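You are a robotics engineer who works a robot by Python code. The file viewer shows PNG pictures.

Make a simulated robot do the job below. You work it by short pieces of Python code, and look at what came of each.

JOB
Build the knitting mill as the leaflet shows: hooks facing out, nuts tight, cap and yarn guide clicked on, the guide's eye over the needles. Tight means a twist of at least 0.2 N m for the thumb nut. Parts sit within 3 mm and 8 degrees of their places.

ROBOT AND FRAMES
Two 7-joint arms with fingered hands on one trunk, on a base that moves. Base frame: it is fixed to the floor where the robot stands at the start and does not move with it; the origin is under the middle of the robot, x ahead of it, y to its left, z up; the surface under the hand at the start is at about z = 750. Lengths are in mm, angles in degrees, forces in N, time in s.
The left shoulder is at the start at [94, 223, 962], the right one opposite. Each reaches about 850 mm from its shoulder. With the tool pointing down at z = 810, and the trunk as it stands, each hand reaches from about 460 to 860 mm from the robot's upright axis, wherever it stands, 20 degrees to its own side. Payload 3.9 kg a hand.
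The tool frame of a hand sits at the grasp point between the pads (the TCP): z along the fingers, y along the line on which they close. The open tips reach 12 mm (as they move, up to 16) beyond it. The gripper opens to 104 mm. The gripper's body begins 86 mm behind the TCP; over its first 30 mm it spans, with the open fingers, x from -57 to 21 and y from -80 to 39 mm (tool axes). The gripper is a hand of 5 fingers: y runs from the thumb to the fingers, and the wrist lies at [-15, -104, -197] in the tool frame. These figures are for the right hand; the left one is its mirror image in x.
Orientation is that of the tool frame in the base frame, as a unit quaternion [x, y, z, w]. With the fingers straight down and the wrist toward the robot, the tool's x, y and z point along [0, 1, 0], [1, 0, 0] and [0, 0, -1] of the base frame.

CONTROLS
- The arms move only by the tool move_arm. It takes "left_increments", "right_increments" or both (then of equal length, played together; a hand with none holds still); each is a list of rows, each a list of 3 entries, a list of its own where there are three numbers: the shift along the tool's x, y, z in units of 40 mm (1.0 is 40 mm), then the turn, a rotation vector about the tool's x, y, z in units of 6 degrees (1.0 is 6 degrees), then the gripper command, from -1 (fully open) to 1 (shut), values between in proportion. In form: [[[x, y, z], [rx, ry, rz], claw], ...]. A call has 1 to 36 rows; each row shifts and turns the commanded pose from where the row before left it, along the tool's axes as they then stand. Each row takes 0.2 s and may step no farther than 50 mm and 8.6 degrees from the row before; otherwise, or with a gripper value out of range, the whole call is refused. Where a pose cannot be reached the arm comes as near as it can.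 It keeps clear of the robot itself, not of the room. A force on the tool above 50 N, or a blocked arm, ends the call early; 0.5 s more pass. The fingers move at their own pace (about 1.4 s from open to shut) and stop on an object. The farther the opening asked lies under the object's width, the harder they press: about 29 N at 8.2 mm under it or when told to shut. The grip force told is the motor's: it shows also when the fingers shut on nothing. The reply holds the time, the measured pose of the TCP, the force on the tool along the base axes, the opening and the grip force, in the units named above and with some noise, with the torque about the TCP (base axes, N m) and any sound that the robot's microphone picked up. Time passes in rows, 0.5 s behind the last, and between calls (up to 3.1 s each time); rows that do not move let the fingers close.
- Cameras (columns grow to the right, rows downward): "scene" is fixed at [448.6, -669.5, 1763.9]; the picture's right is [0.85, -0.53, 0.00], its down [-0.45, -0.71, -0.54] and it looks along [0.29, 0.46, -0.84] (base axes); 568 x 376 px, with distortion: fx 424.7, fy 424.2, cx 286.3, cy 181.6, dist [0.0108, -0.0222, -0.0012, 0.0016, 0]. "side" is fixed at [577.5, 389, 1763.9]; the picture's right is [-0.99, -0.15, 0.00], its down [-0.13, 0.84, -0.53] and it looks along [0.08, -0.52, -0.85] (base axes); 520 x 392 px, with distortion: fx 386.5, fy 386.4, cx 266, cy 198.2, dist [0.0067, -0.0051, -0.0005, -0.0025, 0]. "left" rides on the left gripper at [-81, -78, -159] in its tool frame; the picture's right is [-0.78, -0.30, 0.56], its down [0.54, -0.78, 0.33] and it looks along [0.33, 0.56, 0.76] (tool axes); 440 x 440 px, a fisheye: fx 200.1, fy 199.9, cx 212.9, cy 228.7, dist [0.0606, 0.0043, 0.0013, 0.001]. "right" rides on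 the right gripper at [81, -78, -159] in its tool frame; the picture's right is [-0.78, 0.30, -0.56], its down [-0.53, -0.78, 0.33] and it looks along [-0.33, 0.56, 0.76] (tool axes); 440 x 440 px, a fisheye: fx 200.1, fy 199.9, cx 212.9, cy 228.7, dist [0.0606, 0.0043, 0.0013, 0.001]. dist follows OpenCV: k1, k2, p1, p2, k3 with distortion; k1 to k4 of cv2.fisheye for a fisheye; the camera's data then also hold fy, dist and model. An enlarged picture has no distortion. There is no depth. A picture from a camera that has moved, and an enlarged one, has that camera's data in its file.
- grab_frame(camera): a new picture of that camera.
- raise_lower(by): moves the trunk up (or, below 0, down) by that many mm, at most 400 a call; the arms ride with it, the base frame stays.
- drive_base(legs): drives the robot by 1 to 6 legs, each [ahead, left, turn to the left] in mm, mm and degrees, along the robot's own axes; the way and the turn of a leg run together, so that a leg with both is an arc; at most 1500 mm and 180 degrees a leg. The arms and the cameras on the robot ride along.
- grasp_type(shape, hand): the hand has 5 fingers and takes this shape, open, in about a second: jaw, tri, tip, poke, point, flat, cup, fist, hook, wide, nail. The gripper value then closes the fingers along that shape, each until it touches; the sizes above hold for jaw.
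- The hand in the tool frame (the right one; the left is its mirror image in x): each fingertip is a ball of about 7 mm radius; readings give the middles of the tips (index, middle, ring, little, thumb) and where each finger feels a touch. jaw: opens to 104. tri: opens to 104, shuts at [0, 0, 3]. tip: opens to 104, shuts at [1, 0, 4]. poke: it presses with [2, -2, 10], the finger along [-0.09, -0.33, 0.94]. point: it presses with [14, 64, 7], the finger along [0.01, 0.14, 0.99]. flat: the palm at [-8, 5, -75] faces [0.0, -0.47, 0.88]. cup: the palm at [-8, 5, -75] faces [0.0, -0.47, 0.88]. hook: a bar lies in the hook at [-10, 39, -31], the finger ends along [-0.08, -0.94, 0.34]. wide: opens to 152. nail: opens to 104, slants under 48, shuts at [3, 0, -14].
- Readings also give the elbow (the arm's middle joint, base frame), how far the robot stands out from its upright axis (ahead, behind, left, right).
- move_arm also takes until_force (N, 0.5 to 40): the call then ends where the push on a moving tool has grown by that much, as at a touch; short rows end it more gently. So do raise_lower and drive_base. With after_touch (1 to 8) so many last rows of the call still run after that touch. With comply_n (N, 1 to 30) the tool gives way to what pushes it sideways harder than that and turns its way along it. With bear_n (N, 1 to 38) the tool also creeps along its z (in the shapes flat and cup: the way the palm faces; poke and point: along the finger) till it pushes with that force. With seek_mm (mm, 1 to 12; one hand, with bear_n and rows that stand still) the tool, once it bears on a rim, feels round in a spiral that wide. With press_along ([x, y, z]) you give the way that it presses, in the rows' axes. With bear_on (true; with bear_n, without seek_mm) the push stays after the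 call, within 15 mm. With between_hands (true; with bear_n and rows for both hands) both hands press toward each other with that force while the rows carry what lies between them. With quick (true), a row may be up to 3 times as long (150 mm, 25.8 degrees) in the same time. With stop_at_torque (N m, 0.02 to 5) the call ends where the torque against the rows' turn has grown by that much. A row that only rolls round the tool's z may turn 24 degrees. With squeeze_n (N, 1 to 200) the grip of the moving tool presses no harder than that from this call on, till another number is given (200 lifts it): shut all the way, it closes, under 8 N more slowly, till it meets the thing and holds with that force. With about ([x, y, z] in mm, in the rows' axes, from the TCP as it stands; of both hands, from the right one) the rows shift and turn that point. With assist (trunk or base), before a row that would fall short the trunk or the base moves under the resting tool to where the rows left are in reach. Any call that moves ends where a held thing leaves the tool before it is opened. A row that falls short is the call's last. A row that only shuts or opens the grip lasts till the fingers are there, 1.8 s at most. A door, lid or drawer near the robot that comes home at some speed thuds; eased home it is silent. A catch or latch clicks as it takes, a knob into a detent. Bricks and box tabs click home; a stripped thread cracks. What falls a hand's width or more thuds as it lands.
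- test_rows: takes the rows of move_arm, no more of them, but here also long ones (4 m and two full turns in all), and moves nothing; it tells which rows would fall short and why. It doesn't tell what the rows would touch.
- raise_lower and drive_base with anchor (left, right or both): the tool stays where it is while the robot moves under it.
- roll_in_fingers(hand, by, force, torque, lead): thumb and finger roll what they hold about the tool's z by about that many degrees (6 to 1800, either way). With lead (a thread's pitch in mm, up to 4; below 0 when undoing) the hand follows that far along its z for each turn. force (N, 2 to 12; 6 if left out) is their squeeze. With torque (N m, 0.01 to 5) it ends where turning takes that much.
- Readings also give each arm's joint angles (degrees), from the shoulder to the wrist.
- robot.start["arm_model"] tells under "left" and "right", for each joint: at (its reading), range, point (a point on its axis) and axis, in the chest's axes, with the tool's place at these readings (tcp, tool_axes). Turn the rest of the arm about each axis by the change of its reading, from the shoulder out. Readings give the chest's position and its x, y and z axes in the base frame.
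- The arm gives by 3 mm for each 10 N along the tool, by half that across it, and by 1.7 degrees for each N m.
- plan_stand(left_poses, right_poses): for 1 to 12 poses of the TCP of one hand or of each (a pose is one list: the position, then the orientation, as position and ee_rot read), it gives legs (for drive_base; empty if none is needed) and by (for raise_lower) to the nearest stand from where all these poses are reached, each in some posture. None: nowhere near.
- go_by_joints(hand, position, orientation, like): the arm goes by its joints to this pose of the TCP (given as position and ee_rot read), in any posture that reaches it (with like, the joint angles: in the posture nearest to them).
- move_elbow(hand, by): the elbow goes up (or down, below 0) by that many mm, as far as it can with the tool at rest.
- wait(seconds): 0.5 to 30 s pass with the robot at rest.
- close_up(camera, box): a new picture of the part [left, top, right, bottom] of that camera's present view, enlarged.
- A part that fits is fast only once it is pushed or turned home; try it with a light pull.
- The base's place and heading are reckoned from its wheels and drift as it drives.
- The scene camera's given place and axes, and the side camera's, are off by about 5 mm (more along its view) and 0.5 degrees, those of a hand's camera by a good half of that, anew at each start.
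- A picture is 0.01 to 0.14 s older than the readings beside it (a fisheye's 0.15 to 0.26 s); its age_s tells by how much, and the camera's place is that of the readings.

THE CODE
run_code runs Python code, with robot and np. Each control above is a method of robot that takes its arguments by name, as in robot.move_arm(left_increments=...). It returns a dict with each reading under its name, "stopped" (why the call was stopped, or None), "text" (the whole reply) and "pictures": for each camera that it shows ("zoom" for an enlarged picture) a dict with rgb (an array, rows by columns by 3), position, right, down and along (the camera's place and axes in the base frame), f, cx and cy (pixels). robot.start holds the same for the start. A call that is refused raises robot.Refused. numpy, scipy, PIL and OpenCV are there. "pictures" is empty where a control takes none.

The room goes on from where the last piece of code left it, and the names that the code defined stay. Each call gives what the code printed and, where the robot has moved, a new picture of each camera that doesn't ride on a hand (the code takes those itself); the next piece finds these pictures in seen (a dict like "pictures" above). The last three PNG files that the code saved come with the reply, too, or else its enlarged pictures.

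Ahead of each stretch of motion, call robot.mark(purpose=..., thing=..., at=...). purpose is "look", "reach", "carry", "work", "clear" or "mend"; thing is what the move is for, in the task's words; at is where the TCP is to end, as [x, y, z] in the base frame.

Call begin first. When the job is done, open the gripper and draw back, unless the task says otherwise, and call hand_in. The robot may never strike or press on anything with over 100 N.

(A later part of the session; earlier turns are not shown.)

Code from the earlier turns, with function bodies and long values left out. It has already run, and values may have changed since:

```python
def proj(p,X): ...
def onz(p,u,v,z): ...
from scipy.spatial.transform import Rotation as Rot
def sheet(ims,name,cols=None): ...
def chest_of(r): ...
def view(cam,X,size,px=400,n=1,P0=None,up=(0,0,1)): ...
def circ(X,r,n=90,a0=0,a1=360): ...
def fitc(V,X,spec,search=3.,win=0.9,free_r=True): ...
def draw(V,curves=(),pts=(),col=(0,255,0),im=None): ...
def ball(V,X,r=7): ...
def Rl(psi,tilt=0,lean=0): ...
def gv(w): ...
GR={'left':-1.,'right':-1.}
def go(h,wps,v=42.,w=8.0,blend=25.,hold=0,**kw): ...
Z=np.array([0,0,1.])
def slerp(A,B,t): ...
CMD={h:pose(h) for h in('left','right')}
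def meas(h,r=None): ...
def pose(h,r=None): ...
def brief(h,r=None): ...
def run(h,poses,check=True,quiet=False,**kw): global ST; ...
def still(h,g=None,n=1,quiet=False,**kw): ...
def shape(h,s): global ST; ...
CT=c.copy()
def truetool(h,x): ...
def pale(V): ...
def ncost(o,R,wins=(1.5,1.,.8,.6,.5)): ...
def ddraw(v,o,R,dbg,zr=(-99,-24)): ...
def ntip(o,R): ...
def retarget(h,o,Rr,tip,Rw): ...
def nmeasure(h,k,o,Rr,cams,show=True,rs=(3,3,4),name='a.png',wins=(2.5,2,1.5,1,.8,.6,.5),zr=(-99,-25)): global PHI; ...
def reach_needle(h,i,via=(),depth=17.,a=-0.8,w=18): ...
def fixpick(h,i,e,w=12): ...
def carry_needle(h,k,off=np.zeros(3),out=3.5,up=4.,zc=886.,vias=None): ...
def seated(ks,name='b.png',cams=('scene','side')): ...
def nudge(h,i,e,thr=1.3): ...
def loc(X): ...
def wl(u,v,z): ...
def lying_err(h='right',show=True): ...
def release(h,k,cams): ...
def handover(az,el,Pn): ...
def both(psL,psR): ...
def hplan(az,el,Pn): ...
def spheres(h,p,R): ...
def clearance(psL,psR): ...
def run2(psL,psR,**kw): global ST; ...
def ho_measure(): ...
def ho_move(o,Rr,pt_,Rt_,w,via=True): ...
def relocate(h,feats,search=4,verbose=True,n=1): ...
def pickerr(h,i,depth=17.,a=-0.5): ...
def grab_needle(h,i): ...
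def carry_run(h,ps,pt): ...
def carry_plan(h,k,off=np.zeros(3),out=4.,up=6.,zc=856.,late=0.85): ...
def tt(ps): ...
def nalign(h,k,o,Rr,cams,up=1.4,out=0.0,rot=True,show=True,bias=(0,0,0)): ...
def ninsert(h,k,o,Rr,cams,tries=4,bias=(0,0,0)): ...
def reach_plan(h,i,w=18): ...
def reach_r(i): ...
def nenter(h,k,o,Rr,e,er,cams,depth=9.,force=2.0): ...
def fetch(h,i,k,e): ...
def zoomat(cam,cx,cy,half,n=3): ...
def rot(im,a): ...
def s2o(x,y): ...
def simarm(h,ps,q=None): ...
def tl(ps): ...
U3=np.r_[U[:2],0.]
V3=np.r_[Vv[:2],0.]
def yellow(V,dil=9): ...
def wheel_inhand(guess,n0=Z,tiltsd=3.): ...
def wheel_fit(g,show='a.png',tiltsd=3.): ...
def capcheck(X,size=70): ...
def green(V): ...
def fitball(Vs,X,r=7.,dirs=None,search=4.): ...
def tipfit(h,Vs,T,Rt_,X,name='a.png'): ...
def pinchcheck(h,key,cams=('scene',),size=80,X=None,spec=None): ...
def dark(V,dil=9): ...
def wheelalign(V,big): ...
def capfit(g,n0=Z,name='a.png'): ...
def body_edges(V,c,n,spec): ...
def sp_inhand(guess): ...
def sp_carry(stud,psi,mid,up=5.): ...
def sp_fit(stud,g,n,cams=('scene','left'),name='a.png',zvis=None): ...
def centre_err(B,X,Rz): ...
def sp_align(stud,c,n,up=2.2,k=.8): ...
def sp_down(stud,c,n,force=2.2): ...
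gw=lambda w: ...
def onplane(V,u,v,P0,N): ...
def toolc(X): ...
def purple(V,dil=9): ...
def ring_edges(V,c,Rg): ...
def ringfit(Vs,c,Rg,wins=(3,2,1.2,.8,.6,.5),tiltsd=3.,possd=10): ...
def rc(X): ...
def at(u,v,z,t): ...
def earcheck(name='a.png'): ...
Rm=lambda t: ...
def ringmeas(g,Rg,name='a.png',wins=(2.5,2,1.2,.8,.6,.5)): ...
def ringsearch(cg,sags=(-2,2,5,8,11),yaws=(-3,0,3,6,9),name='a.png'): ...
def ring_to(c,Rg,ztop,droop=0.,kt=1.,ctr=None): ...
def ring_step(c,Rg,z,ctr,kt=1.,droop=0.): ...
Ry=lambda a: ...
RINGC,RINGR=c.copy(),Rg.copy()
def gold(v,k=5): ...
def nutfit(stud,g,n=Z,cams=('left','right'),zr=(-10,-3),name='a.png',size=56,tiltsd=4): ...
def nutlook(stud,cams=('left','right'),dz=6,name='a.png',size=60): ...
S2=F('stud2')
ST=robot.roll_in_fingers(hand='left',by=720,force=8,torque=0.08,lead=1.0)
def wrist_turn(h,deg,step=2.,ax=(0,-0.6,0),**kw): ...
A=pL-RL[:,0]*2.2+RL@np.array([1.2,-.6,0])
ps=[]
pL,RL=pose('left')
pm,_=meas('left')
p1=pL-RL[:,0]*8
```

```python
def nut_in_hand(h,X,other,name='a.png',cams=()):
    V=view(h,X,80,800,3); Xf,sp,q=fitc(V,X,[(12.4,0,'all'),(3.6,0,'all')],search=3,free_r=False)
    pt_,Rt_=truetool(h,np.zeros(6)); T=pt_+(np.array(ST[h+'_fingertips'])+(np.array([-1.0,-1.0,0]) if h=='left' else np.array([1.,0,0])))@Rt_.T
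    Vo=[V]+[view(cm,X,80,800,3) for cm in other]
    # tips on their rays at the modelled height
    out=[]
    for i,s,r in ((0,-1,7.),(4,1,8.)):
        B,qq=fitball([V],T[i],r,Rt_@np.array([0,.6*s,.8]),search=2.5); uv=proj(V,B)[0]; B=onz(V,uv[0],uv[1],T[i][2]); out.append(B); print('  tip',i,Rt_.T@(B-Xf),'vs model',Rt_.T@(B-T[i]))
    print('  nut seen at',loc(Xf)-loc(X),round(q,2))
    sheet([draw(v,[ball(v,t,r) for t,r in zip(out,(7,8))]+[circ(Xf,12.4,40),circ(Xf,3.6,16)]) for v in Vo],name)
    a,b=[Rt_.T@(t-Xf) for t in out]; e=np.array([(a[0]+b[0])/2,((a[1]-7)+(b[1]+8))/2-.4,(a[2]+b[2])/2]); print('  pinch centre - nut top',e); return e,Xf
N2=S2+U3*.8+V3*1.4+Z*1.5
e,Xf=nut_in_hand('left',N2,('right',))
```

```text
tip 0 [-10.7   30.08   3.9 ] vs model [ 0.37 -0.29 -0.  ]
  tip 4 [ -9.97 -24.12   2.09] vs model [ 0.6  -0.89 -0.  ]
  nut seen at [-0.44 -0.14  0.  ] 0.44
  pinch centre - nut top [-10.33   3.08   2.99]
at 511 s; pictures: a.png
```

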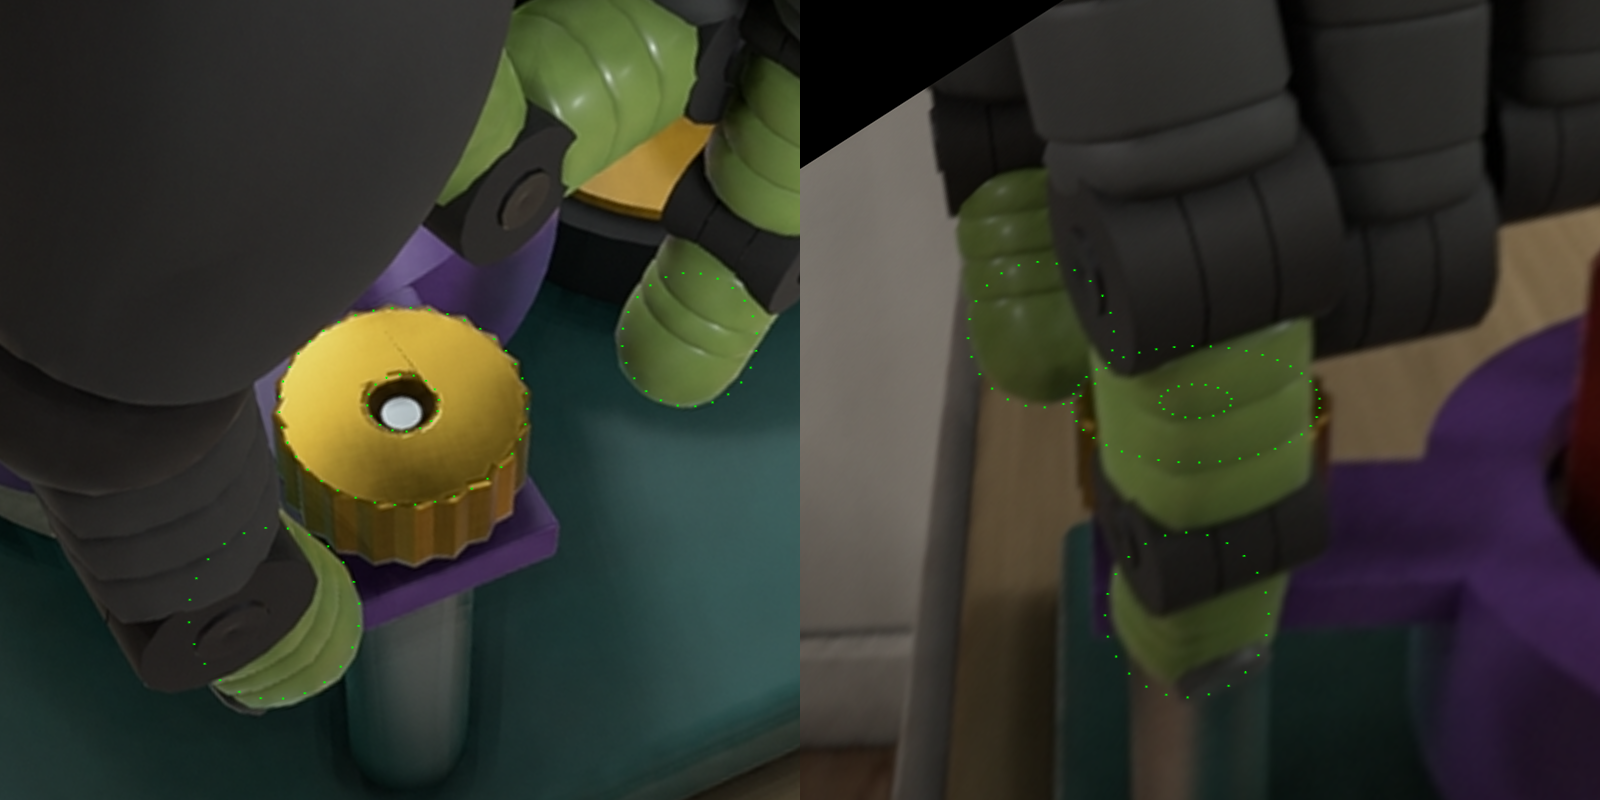

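```python
pL,RL=pose('left'); pc=np.array([-.3,-.4,3.6]); A=pL+RL@pc+RL@np.array([10.6,-3.1,1.0]); Rn_=Rl(-87)
robot.mark(purpose='mend',thing='left thumb nut',at=[float(x) for x in A-Rn_@pc])
A0=pL+RL@pc
ps=[(A0+(A-A0)*t-slerp(RL,Rn_,t)@pc,slerp(RL,Rn_,t),gv(38-3*t)) for t in (.2,.5,.8,1,1,1)]
run('left',ps,check=False)
e,Xf=nut_in_hand('left',N2,('right','scene'))
```

```text
left t 512.5 p [487.4 -53.  844.5] psi -87.2 z [ 0. -0.] F [0.4, -0.4, 0.0] [-0.1, -0.14, -0.22] T [-0.01, 0.02, 0.0] w 34.7 gf 0.0 []
   meas-cmd [ 0.13 -0.4  -1.29] [ 0.  -0.  -0.2] rows 6
  tip 0 [-1.73 24.78  5.64] vs model [ 0.04 -0.33 -0.  ]
  tip 4 [ -0.9  -25.91   4.94] vs model [0.17 0.28 0.  ]
  nut seen at [-0.91 -0.75  0.  ] 0.45
  pinch centre - nut top [-1.31 -0.46  5.29]
at 513 s; pictures: scene, side
```

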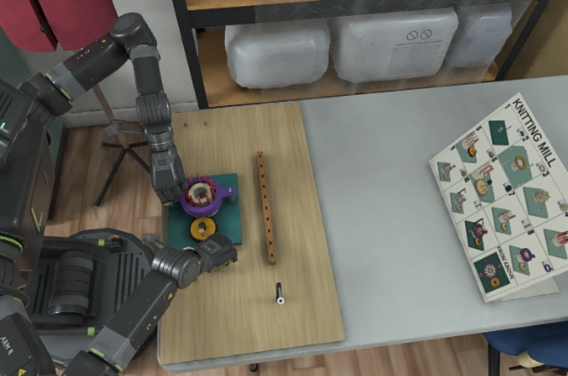

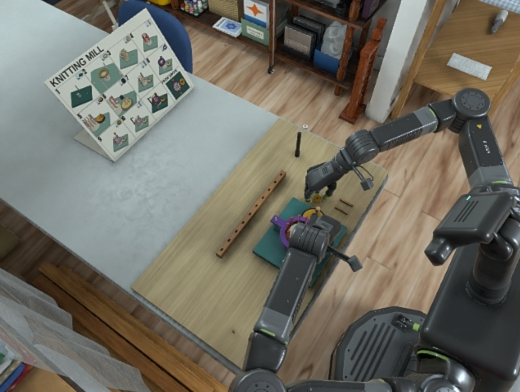

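```python
e,Xf=nut_in_hand('left',N2,('right',))
X0=S2+Z*30+U3*25
Vs=[view('right',X0,90,800,3),view('scene',X0,90,800,4)]
sheet([draw(v,[circ(np.r_[CT[:2],875.7],38,120),circ(N2,12.5,40)]) for v in Vs],'b.png')
```

```text
tip 0 [-1.71 24.89  5.64] vs model [ 0.03 -0.24 -0.  ]
  tip 4 [ -0.68 -25.86   4.94] vs model [0.37 0.31 0.  ]
  nut seen at [-0.93 -0.73  0.  ] 0.46
  pinch centre - nut top [-1.19 -0.39  5.29]
at 513 s; pictures: a.png, b.png
```

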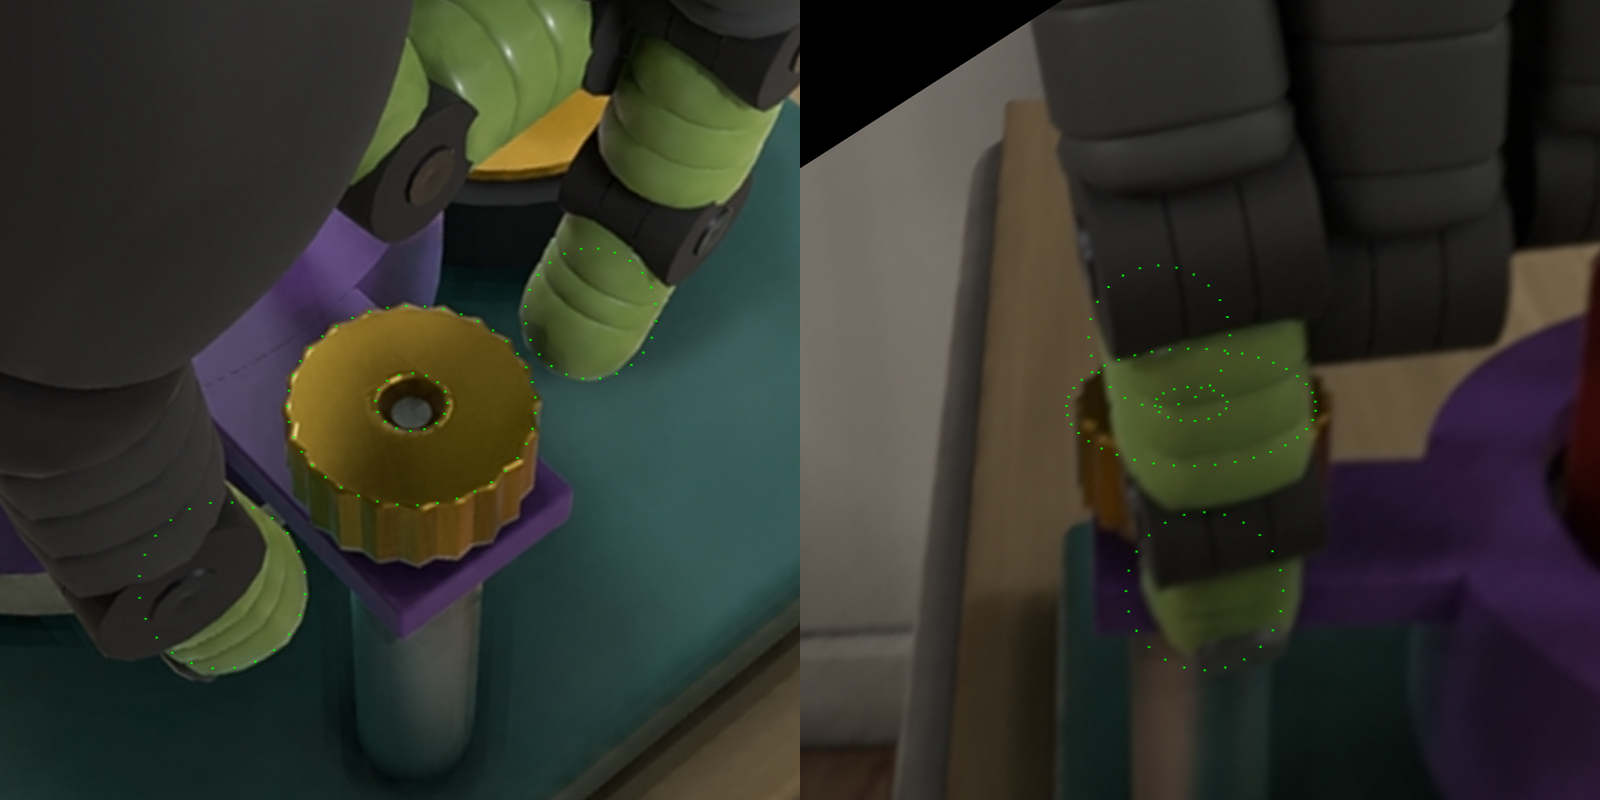

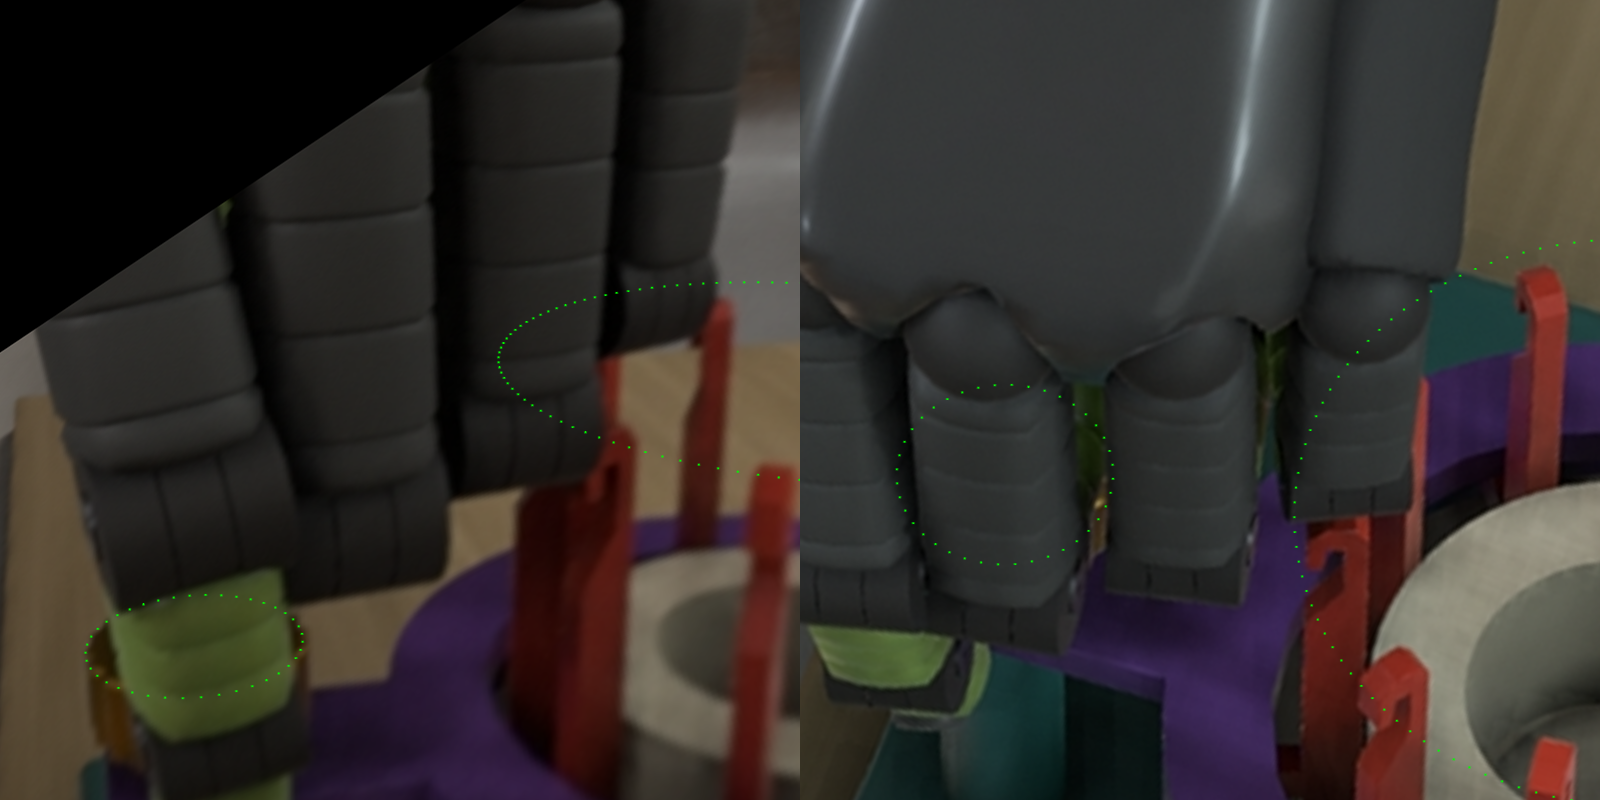

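```python
pL,RL=pose('left'); p1=pL+RL@np.array([1.1,.4,-1.6])
robot.mark(purpose='work',thing='left thumb nut',at=[float(x) for x in p1])
run('left',[(p1,RL,gv(33))]*3,check=False)
e,Xf=nut_in_hand('left',N2,('right',),name='b.png')
def roll(h,**kw):
    global ST
    off=meas(h)[0]-pose(h)[0]
    ST=robot.roll_in_fingers(hand=h,**kw); CMD[h]=meas(h); GR[h]=gv(ST[h+'_gripper_width']); brief(h)
    print(ST['text'].split('chest axes')[-1].split(']]',1)[-1],ST[h+'_fingertips'])
if abs(e[0])<.8 and abs(e[1])<1.2:
    roll('left',by=120,force=12,torque=0.28,lead=0.5)
    Vs=nutlook('stud2',dz=2,size=80)
```

```text
left t 513.4 p [488.  -52.8 848. ] psi -87.2 z [ 0.1 -0. ] F [-0.2, -0.2, 0.9] [0.46, -0.02, 0.04] T [0.01, 0.01, 0.02] w 33.6 gf 0.1 []
   meas-cmd [-0.15  0.58  0.61] [-0.02 -0.11 -0.2 ] rows 3
  tip 0 [-0.62 25.71  3.52] vs model [-0.88 -0.17 -0.  ]
  tip 4 [  0.57 -24.01   1.92] vs model [ 0.71 -0.4   0.  ]
  nut seen at [-0.24  1.01  0.  ] 0.46
  pinch centre - nut top [-0.03  0.95  2.72]
left t 530.6 p [488.  -52.7 848.5] psi -87.1 z [0.2 0.3] F [-0.2, 0.3, -0.3] [-0.14, -0.47, 0.04] T [0.0, -0.03, 0.03] w 30.3 gf 0.0 ['fingers rolled: 122.0', 'strokes: 7']

fingers rolled: 122.0
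strokes: 7 [[0.1, 20.2, 3.4], [9.1, -2.6, -50.4], [25.2, -6.9, -57.6], [37.2, -6.7, -64.7], [-0.7, -23.2, 3.3]]
at 531 s; pictures: scene, side, b.png, a.png
```

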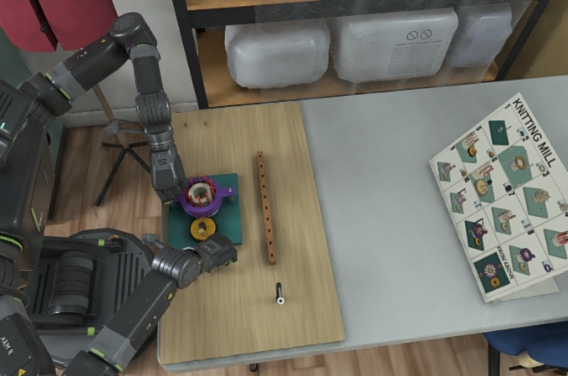

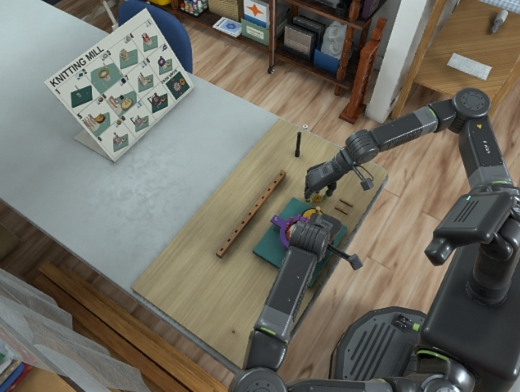

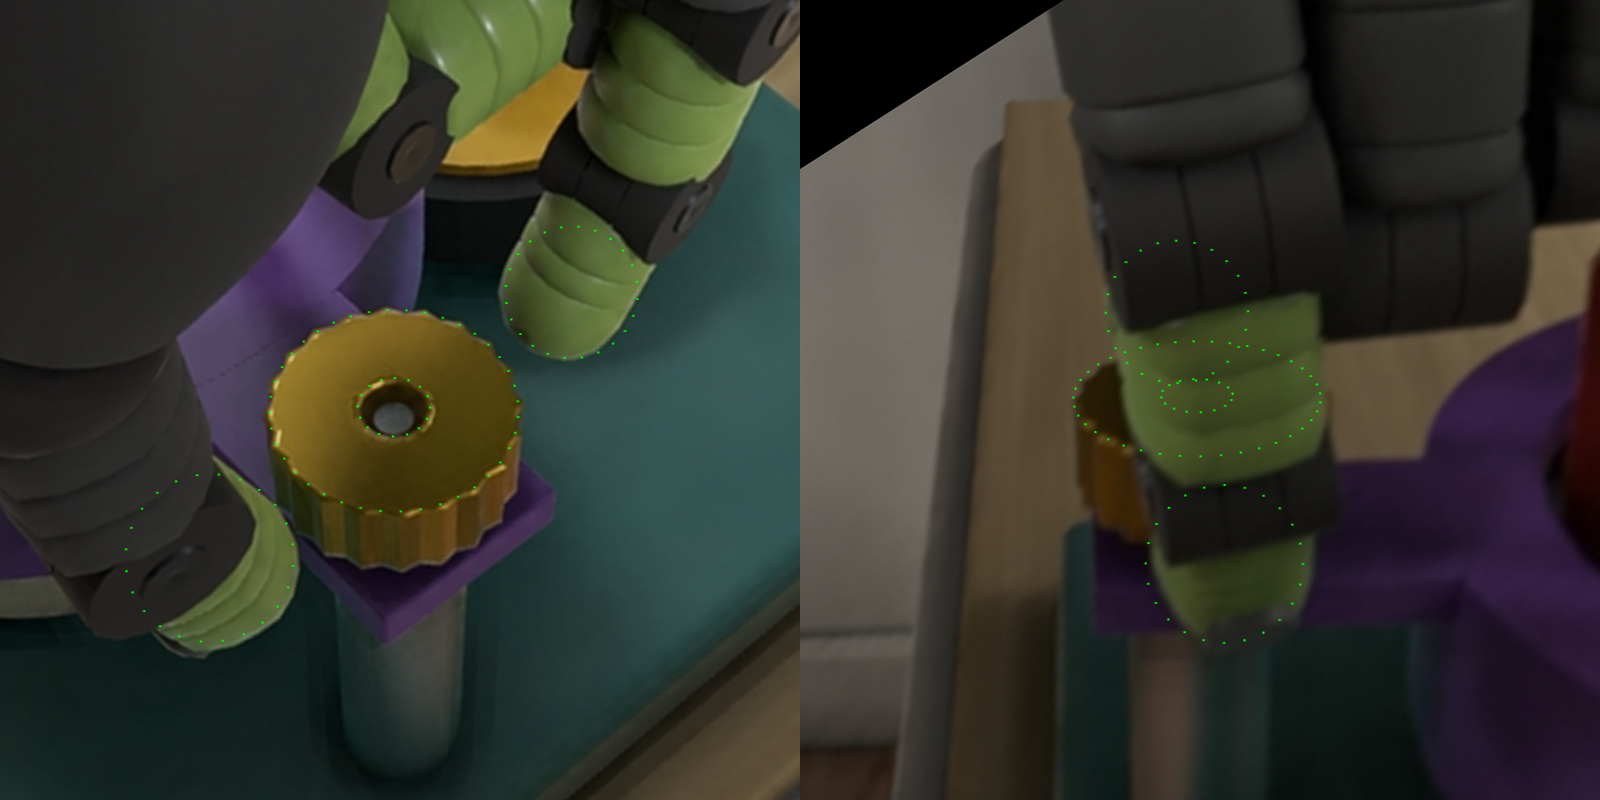

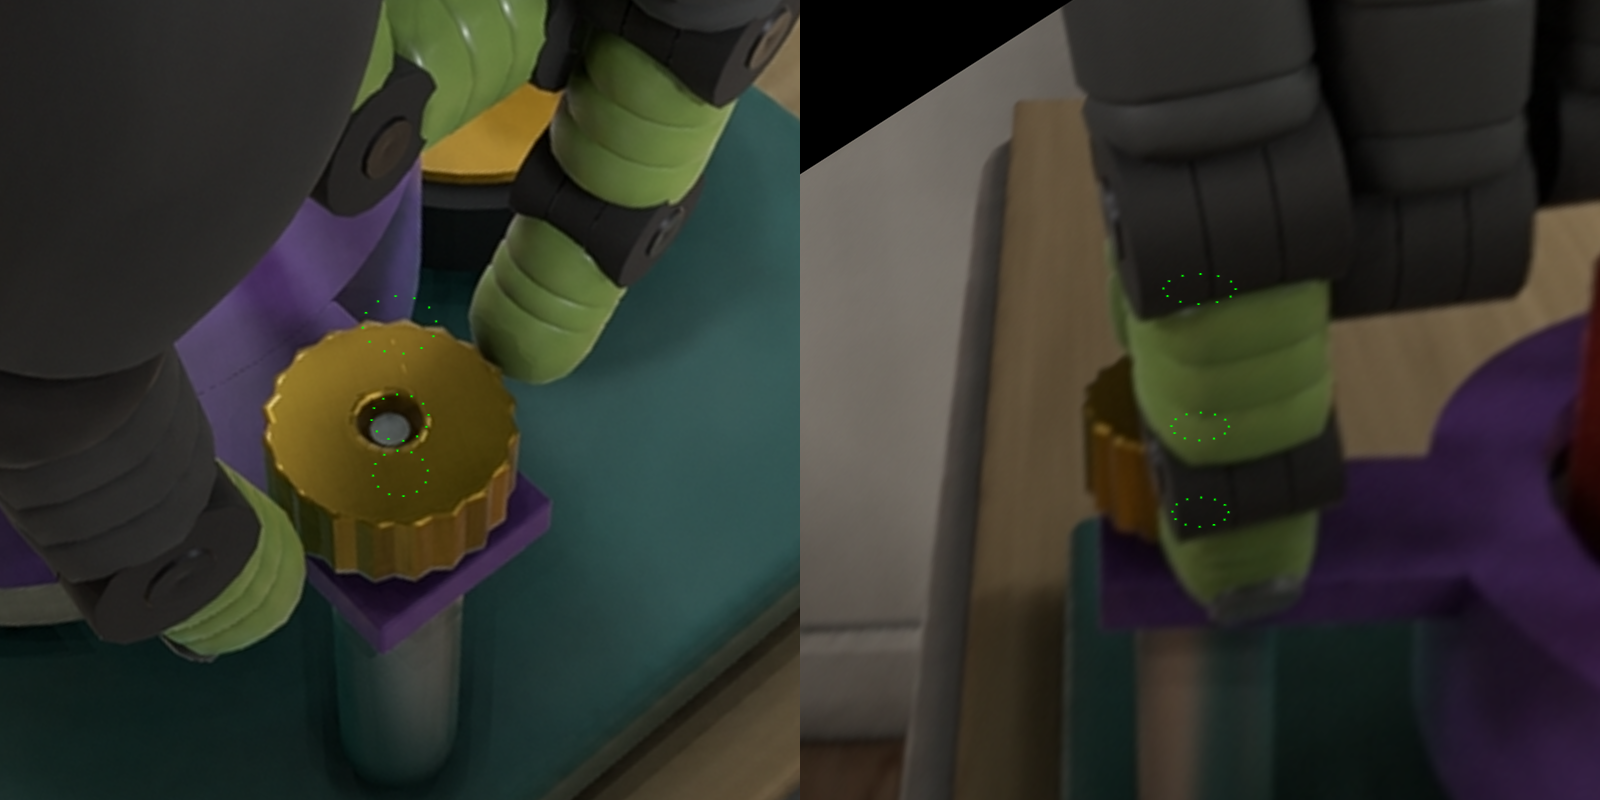

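```python
pL,RL=pose('left'); p1=pL+RL@np.array([0,-.5,1.4])
run('left',[(p1,RL,gv(32))]*2,check=False)
roll('left',by=360,force=12,torque=0.28,lead=0.3)
Vs=nutlook('stud2',dz=2,size=60)
```

```text
left t 531.2 p [488.4 -53.  847.3] psi -87.1 z [0.2 0.3] F [-0.2, -0.8, 0.2]  T [0.01, 0.01, -0.02] w 32.7 gf 0.0 []
   meas-cmd [ 0.21 -0.77  0.2 ] [0. 0. 0.] rows 2
left t 557.9 p [487.7 -52.6 850.2] psi -87.1 z [0.2 0.3] F [-0.3, -0.2, 0.3] [-0.55, -0.17, 0.03] T [0.0, -0.02, -0.02] w 30.7 gf 0.1 ['fingers rolled: 358.0', 'strokes: 12']

fingers rolled: 358.0
strokes: 12 [[-0.3, 21.3, 3.5], [7.8, -3.6, -49.9], [25.4, -5.9, -57.8], [36.0, -6.8, -63.7], [0.1, -21.9, 2.2]]
at 558 s; pictures: scene, side, a.png
```

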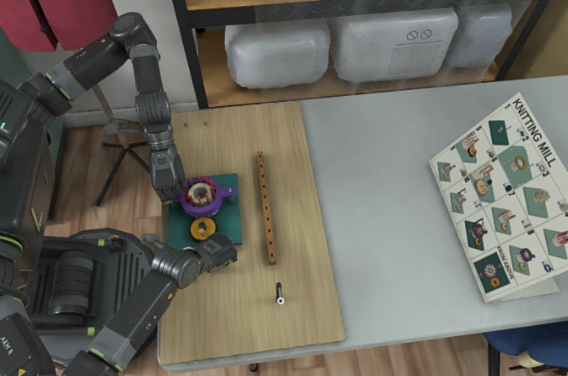

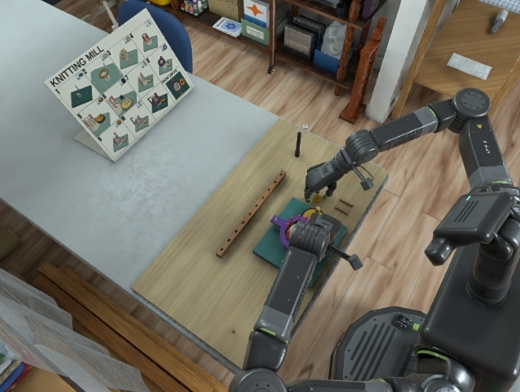

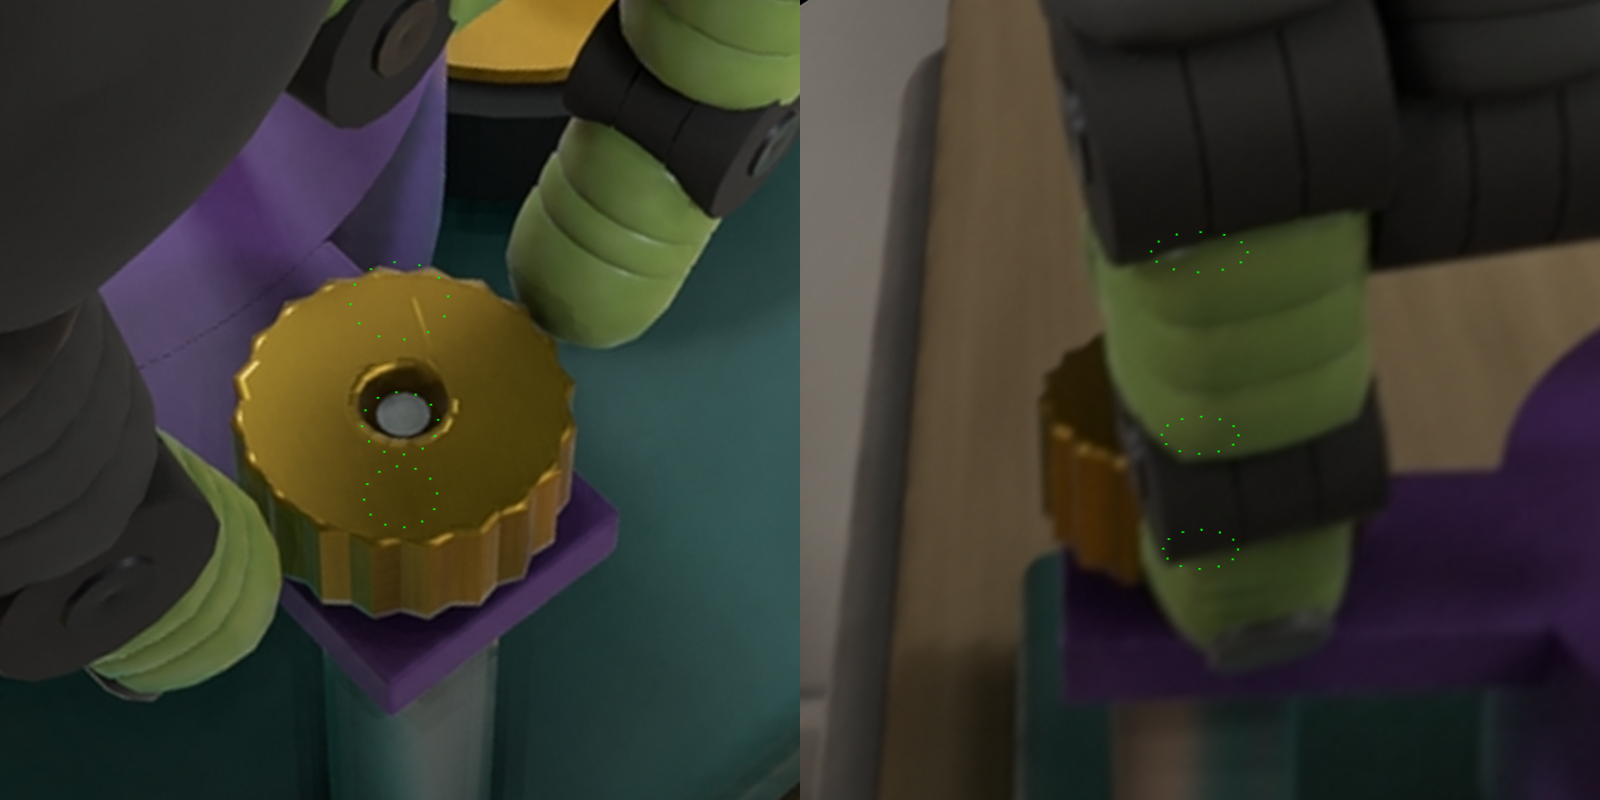

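```python
pL,RL=pose('left'); RL=Rl(-88); ch=chest_of(ST)
print(tl([(pL,Rl(a),1.) for a in range(-94,-136,-6)]))
robot.mark(purpose='mend',thing='left thumb nut',at=[float(x) for x in pL+Z*28])
go('left',[(pL+Z*28,RL,gv(45))],v=12,blend=6)
shape('left','tri'); brief('left'); print(ST['left_fingertips'])
tgt=pL-Z*3.5-RL[:,1]*0.8
robot.mark(purpose='reach',thing='left thumb nut',at=[float(x) for x in tgt])
p0=pose('left')[0]
ps=[(p0+(tgt-p0)*t,RL,gv(w)) for t,w in((0,80),(.05,62),(.12,46),(.22,36),(.4,32),(.6,32),(.8,32),(.93,32),(1,32),(1,32),(1,32))]
run('left',ps,check=False); print(ST['left_fingertips'])
Vs=nutlook('stud2',dz=2,size=80)
```

```text
every row is in reach
left t 559.0 p [489.6 -51.8 878. ] psi -88.3 z [ 0.1 -0. ] F [0.0, -1.1, 0.9]  T [-0.01, 0.02, 0.03] w 44.3 gf 0.1 []
   meas-cmd [ 1.9  0.8 -0.2] [-0.02 -0.11 -0.26] rows 3
left t 559.9 p [489.7 -51.8 877.8] psi -88.3 z [ 0.1 -0. ] F [0.2, -0.1, 0.3]  T [-0.02, 0.01, -0.01] w 96.4 gf 0.0 []
[[-9.0, 56.6, 2.5], [8.3, 53.7, 4.1], [25.1, -7.0, -55.0], [37.2, -8.1, -62.3], [0.0, -58.8, 2.1]]
left t 562.9 p [487.8 -53.2 845.6] psi -88.3 z [ 0.1 -0. ] F [0.6, -1.2, -0.7] [-0.03, 0.27, 0.28] T [0.02, -0.01, -0.01] w 33.5 gf 0.1 []
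   meas-cmd [-0.21 -1.34 -1.1 ] [-0.02 -0.11 -0.26] rows 11
[[-8.2, 23.6, 4.0], [8.7, 23.6, 4.5], [25.1, -7.0, -55.0], [37.2, -8.1, -62.3], [-0.1, -24.6, 3.1]]
at 563 s; pictures: scene, side, a.png
```

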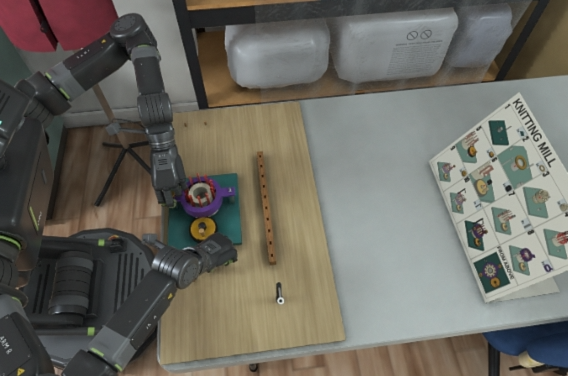

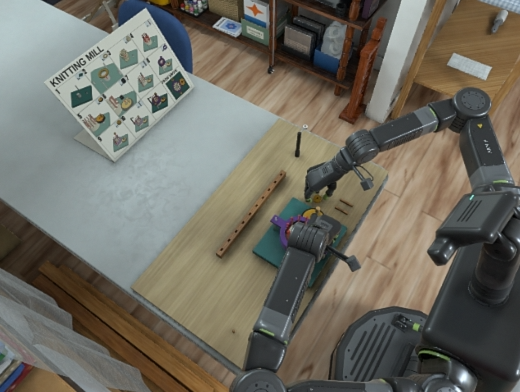

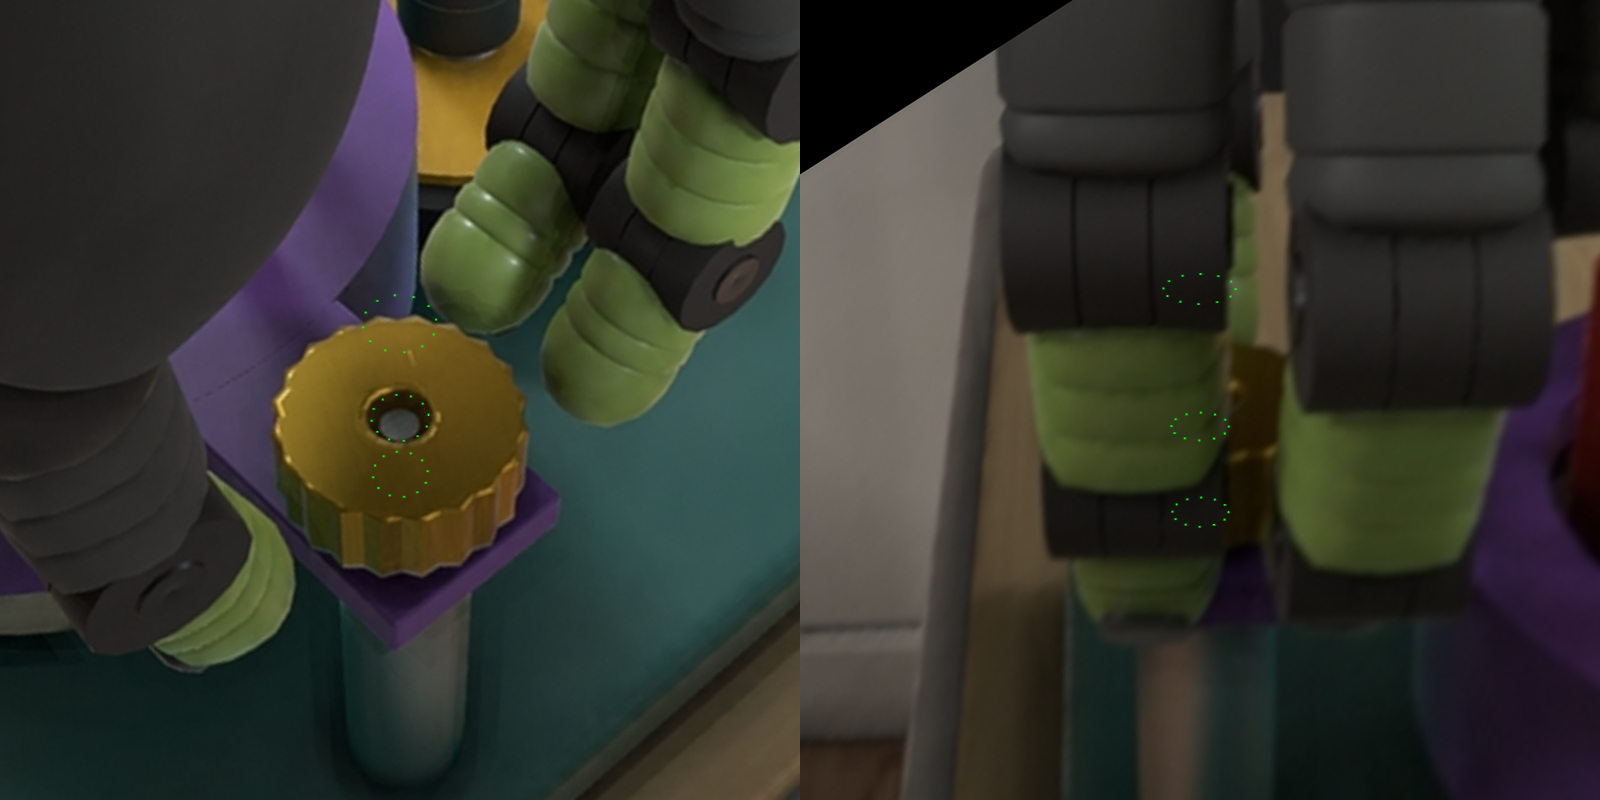

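```python
pL,RL=pose('left'); p1=pL-RL[:,1]*2.2
robot.mark(purpose='work',thing='left thumb nut',at=[float(x) for x in p1])
run('left',[(p1,RL,gv(32))]*2,check=False)
still('left',1.0,1,squeeze_n=29); still('left',1.0,2); print(ST['left_fingertips'])
Vs=nutlook('stud2',dz=2,size=80)
```

```text
left t 563.4 p [490.1 -51.6 846.5] psi -88.1 z [-0.  -0.1] F [0.3, -0.4, 0.1]  T [-0.02, 0.02, 0.03] w 33.5 gf 0.1 []
   meas-cmd [ 1.24 -1.77 -0.2 ] [-0.11  0.02 -0.14] rows 2
left t 564.9 p [491.8 -50.3 844.2] psi -88.1 z [ 0.1 -0. ] F [4.7, 0.2, 0.0] [0.25, 0.17, 0.05] T [-0.02, 0.01, 0.08] w 18.1 gf 29.1 ['left_touch: [[-8.7, 14.9, 3.7], [7.1, 12.5, 2.3], -, -, [-0.1, -7.8, 3.0]]']
   meas-cmd [ 2.94 -0.47 -2.5 ] [-0.02 -0.11 -0.14] rows 1
left t 565.5 p [492.2 -50.3 844.5] psi -88.0 z [ 0.1 -0.1] F [4.7, -0.3, -0.6] [4.78, 0.06, -0.24] T [-0.03, 0.02, 0.05] w 15.7 gf 28.4 ['left_touch: [[-7.4, 15.3, 4.4], [7.2, 12.0, 3.2], -, -, [0.1, -8.1, 2.9]]']
   meas-cmd [ 3.34 -0.47 -2.2 ] [-0.13 -0.09 -0.03] rows 2
[[-7.7, 19.7, 3.3], [9.6, 14.7, 3.7], [24.3, -6.7, -62.7], [36.2, -8.2, -67.5], [0.5, -12.2, 3.4]]
at 566 s; pictures: scene, side, a.png
```

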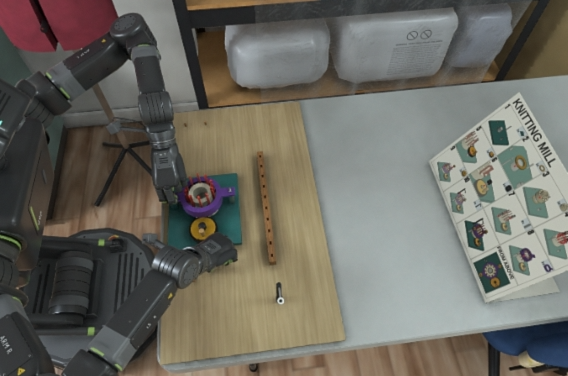

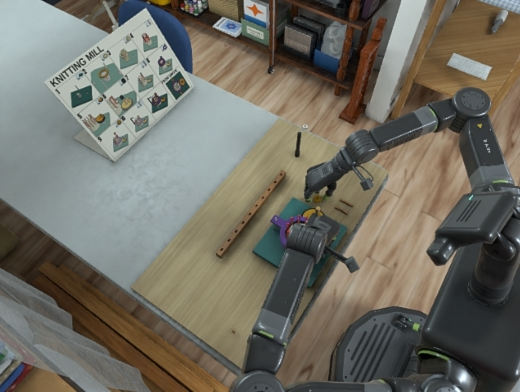

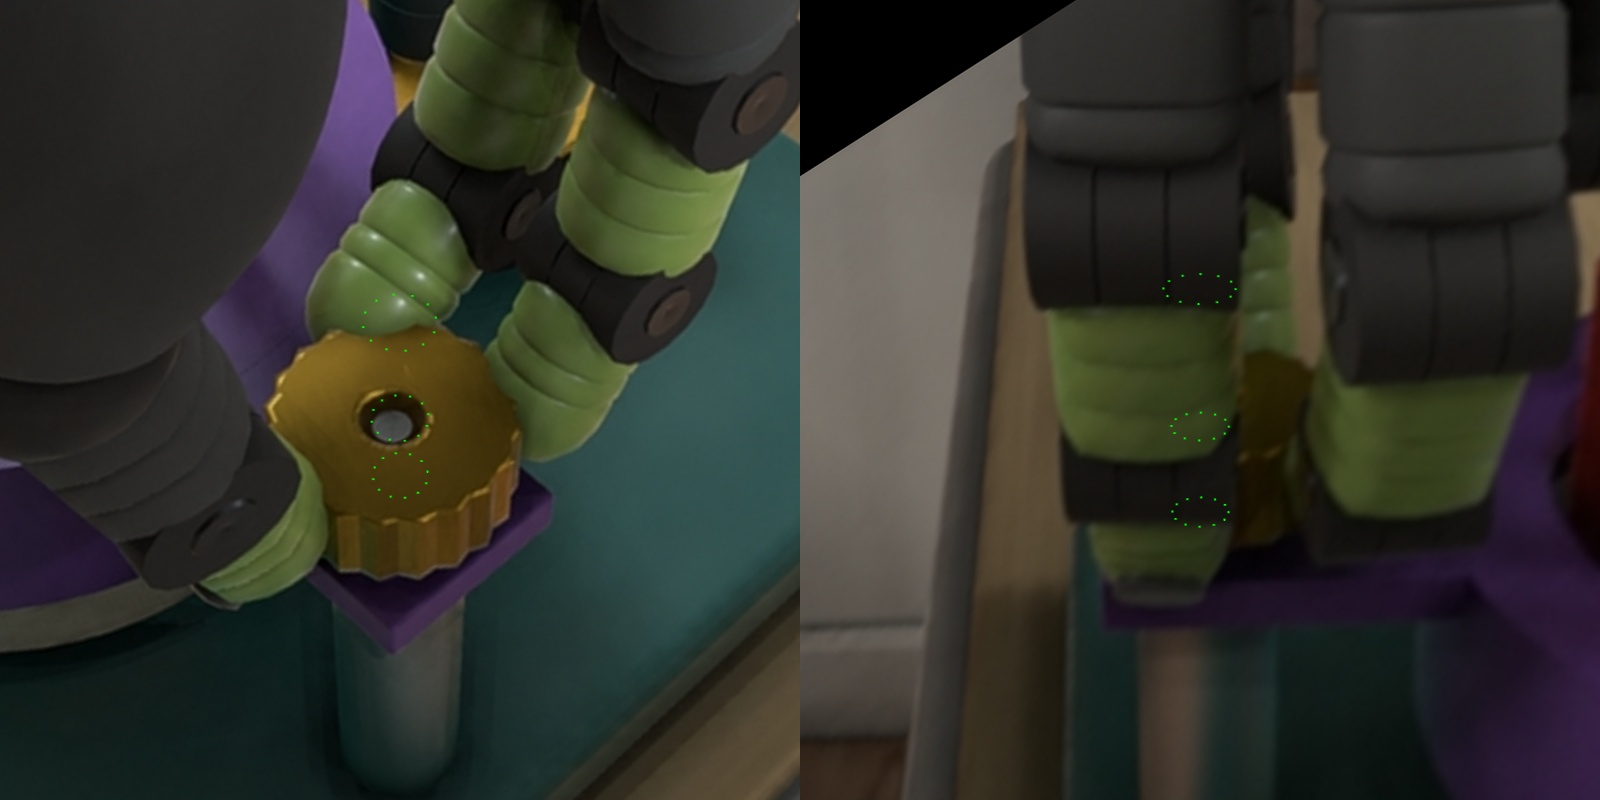

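```python
def tri_in_hand(h,X,other=(),name='a.png'):
    V=view(h,X,80,800,3); Xf,sp,q=fitc(V,X,[(12.4,0,'all'),(3.6,0,'all')],search=3,free_r=False)
    pt_,Rt_=truetool(h,np.zeros(6)); T=pt_+(np.array(ST[h+'_fingertips'])+(np.array([-1.0,-1.0,0]) if h=='left' else np.array([1.,0,0])))@Rt_.T
    zt=(pt_+Rt_@np.array([0,0,3.7]))[2]; out=[]
    for i,s,r in ((0,-1,7.),(1,-1,7.),(4,1,8.)):
        B,qq=fitball([V],T[i],r,Rt_@np.array([0,.6*s,.8]),search=2.5); uv=proj(V,B)[0]; B=onz(V,uv[0],uv[1],zt+(.7 if i==4 else 0)); out.append(B); print('  tip',i,Rt_.T@(B-Xf),'vs model',Rt_.T@(B-T[i]))
    sheet([draw(v,[ball(v,t,r) for t,r in zip(out,(7,7,8))]+[circ(Xf,12.4,40),circ(Xf,3.6,16)]) for v in [V]+[view(cm,X,80,800,3) for cm in other]],name)
    a,m,b=[Rt_.T@(t-Xf) for t in out]; gaps=[np.hypot(*a[:2])-19.5,np.hypot(*m[:2])-19.5,np.hypot(*b[:2])-20.5]
    e=np.array([((a[0]+m[0])/2+b[0])/2,((a[1]+m[1])/2-17.5+b[1]+20.5)/2,a[2]]); print('  nut seen',loc(Xf)-loc(X),'gaps',np.round(gaps,1),'centre err',e); return e
pL,RL=pose('left')
still('left',gv(30),1)
p1=pL+RL@np.array([-1.4,0.3,0]); run('left',[(p1,RL,gv(30))]*3,check=False)
e=tri_in_hand('left',N2,('right',))
```

```text
left t 568.0 p [492.7 -51.4 846. ] psi -88.3 z [ 0. -0.] F [0.4, -0.3, 0.7] [0.45, 0.03, 0.26] T [0.0, -0.02, 0.01] w 30.1 gf 0.1 []
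   meas-cmd [ 3.84 -1.57 -0.7 ] [ 0.    0.   -0.26] rows 1
left t 568.7 p [489.  -50.  846.5] psi -88.1 z [-0.  -0.1] F [-0.1, -0.6, -0.5] [-0.43, 0.26, -0.12] T [0.01, 0.01, 0.0] w 30.1 gf 0.0 []
   meas-cmd [ 1.55 -0.43 -0.2 ] [-0.11  0.02 -0.14] rows 3
  tip 0 [-10.77  17.67   3.25] vs model [-0.21 -1.74 -0.79]
  tip 1 [ 8.72 22.31  3.27] vs model [ 2.08  4.   -0.27]
  tip 4 [ -2.06 -27.44   2.51] vs model [ 0.1  -0.65  0.07]
  nut seen [-0.89 -0.87  0.  ] gaps [1.2 4.5 7. ] centre err [-1.54 -2.22  3.25]
at 569 s; pictures: scene, side, a.png
```

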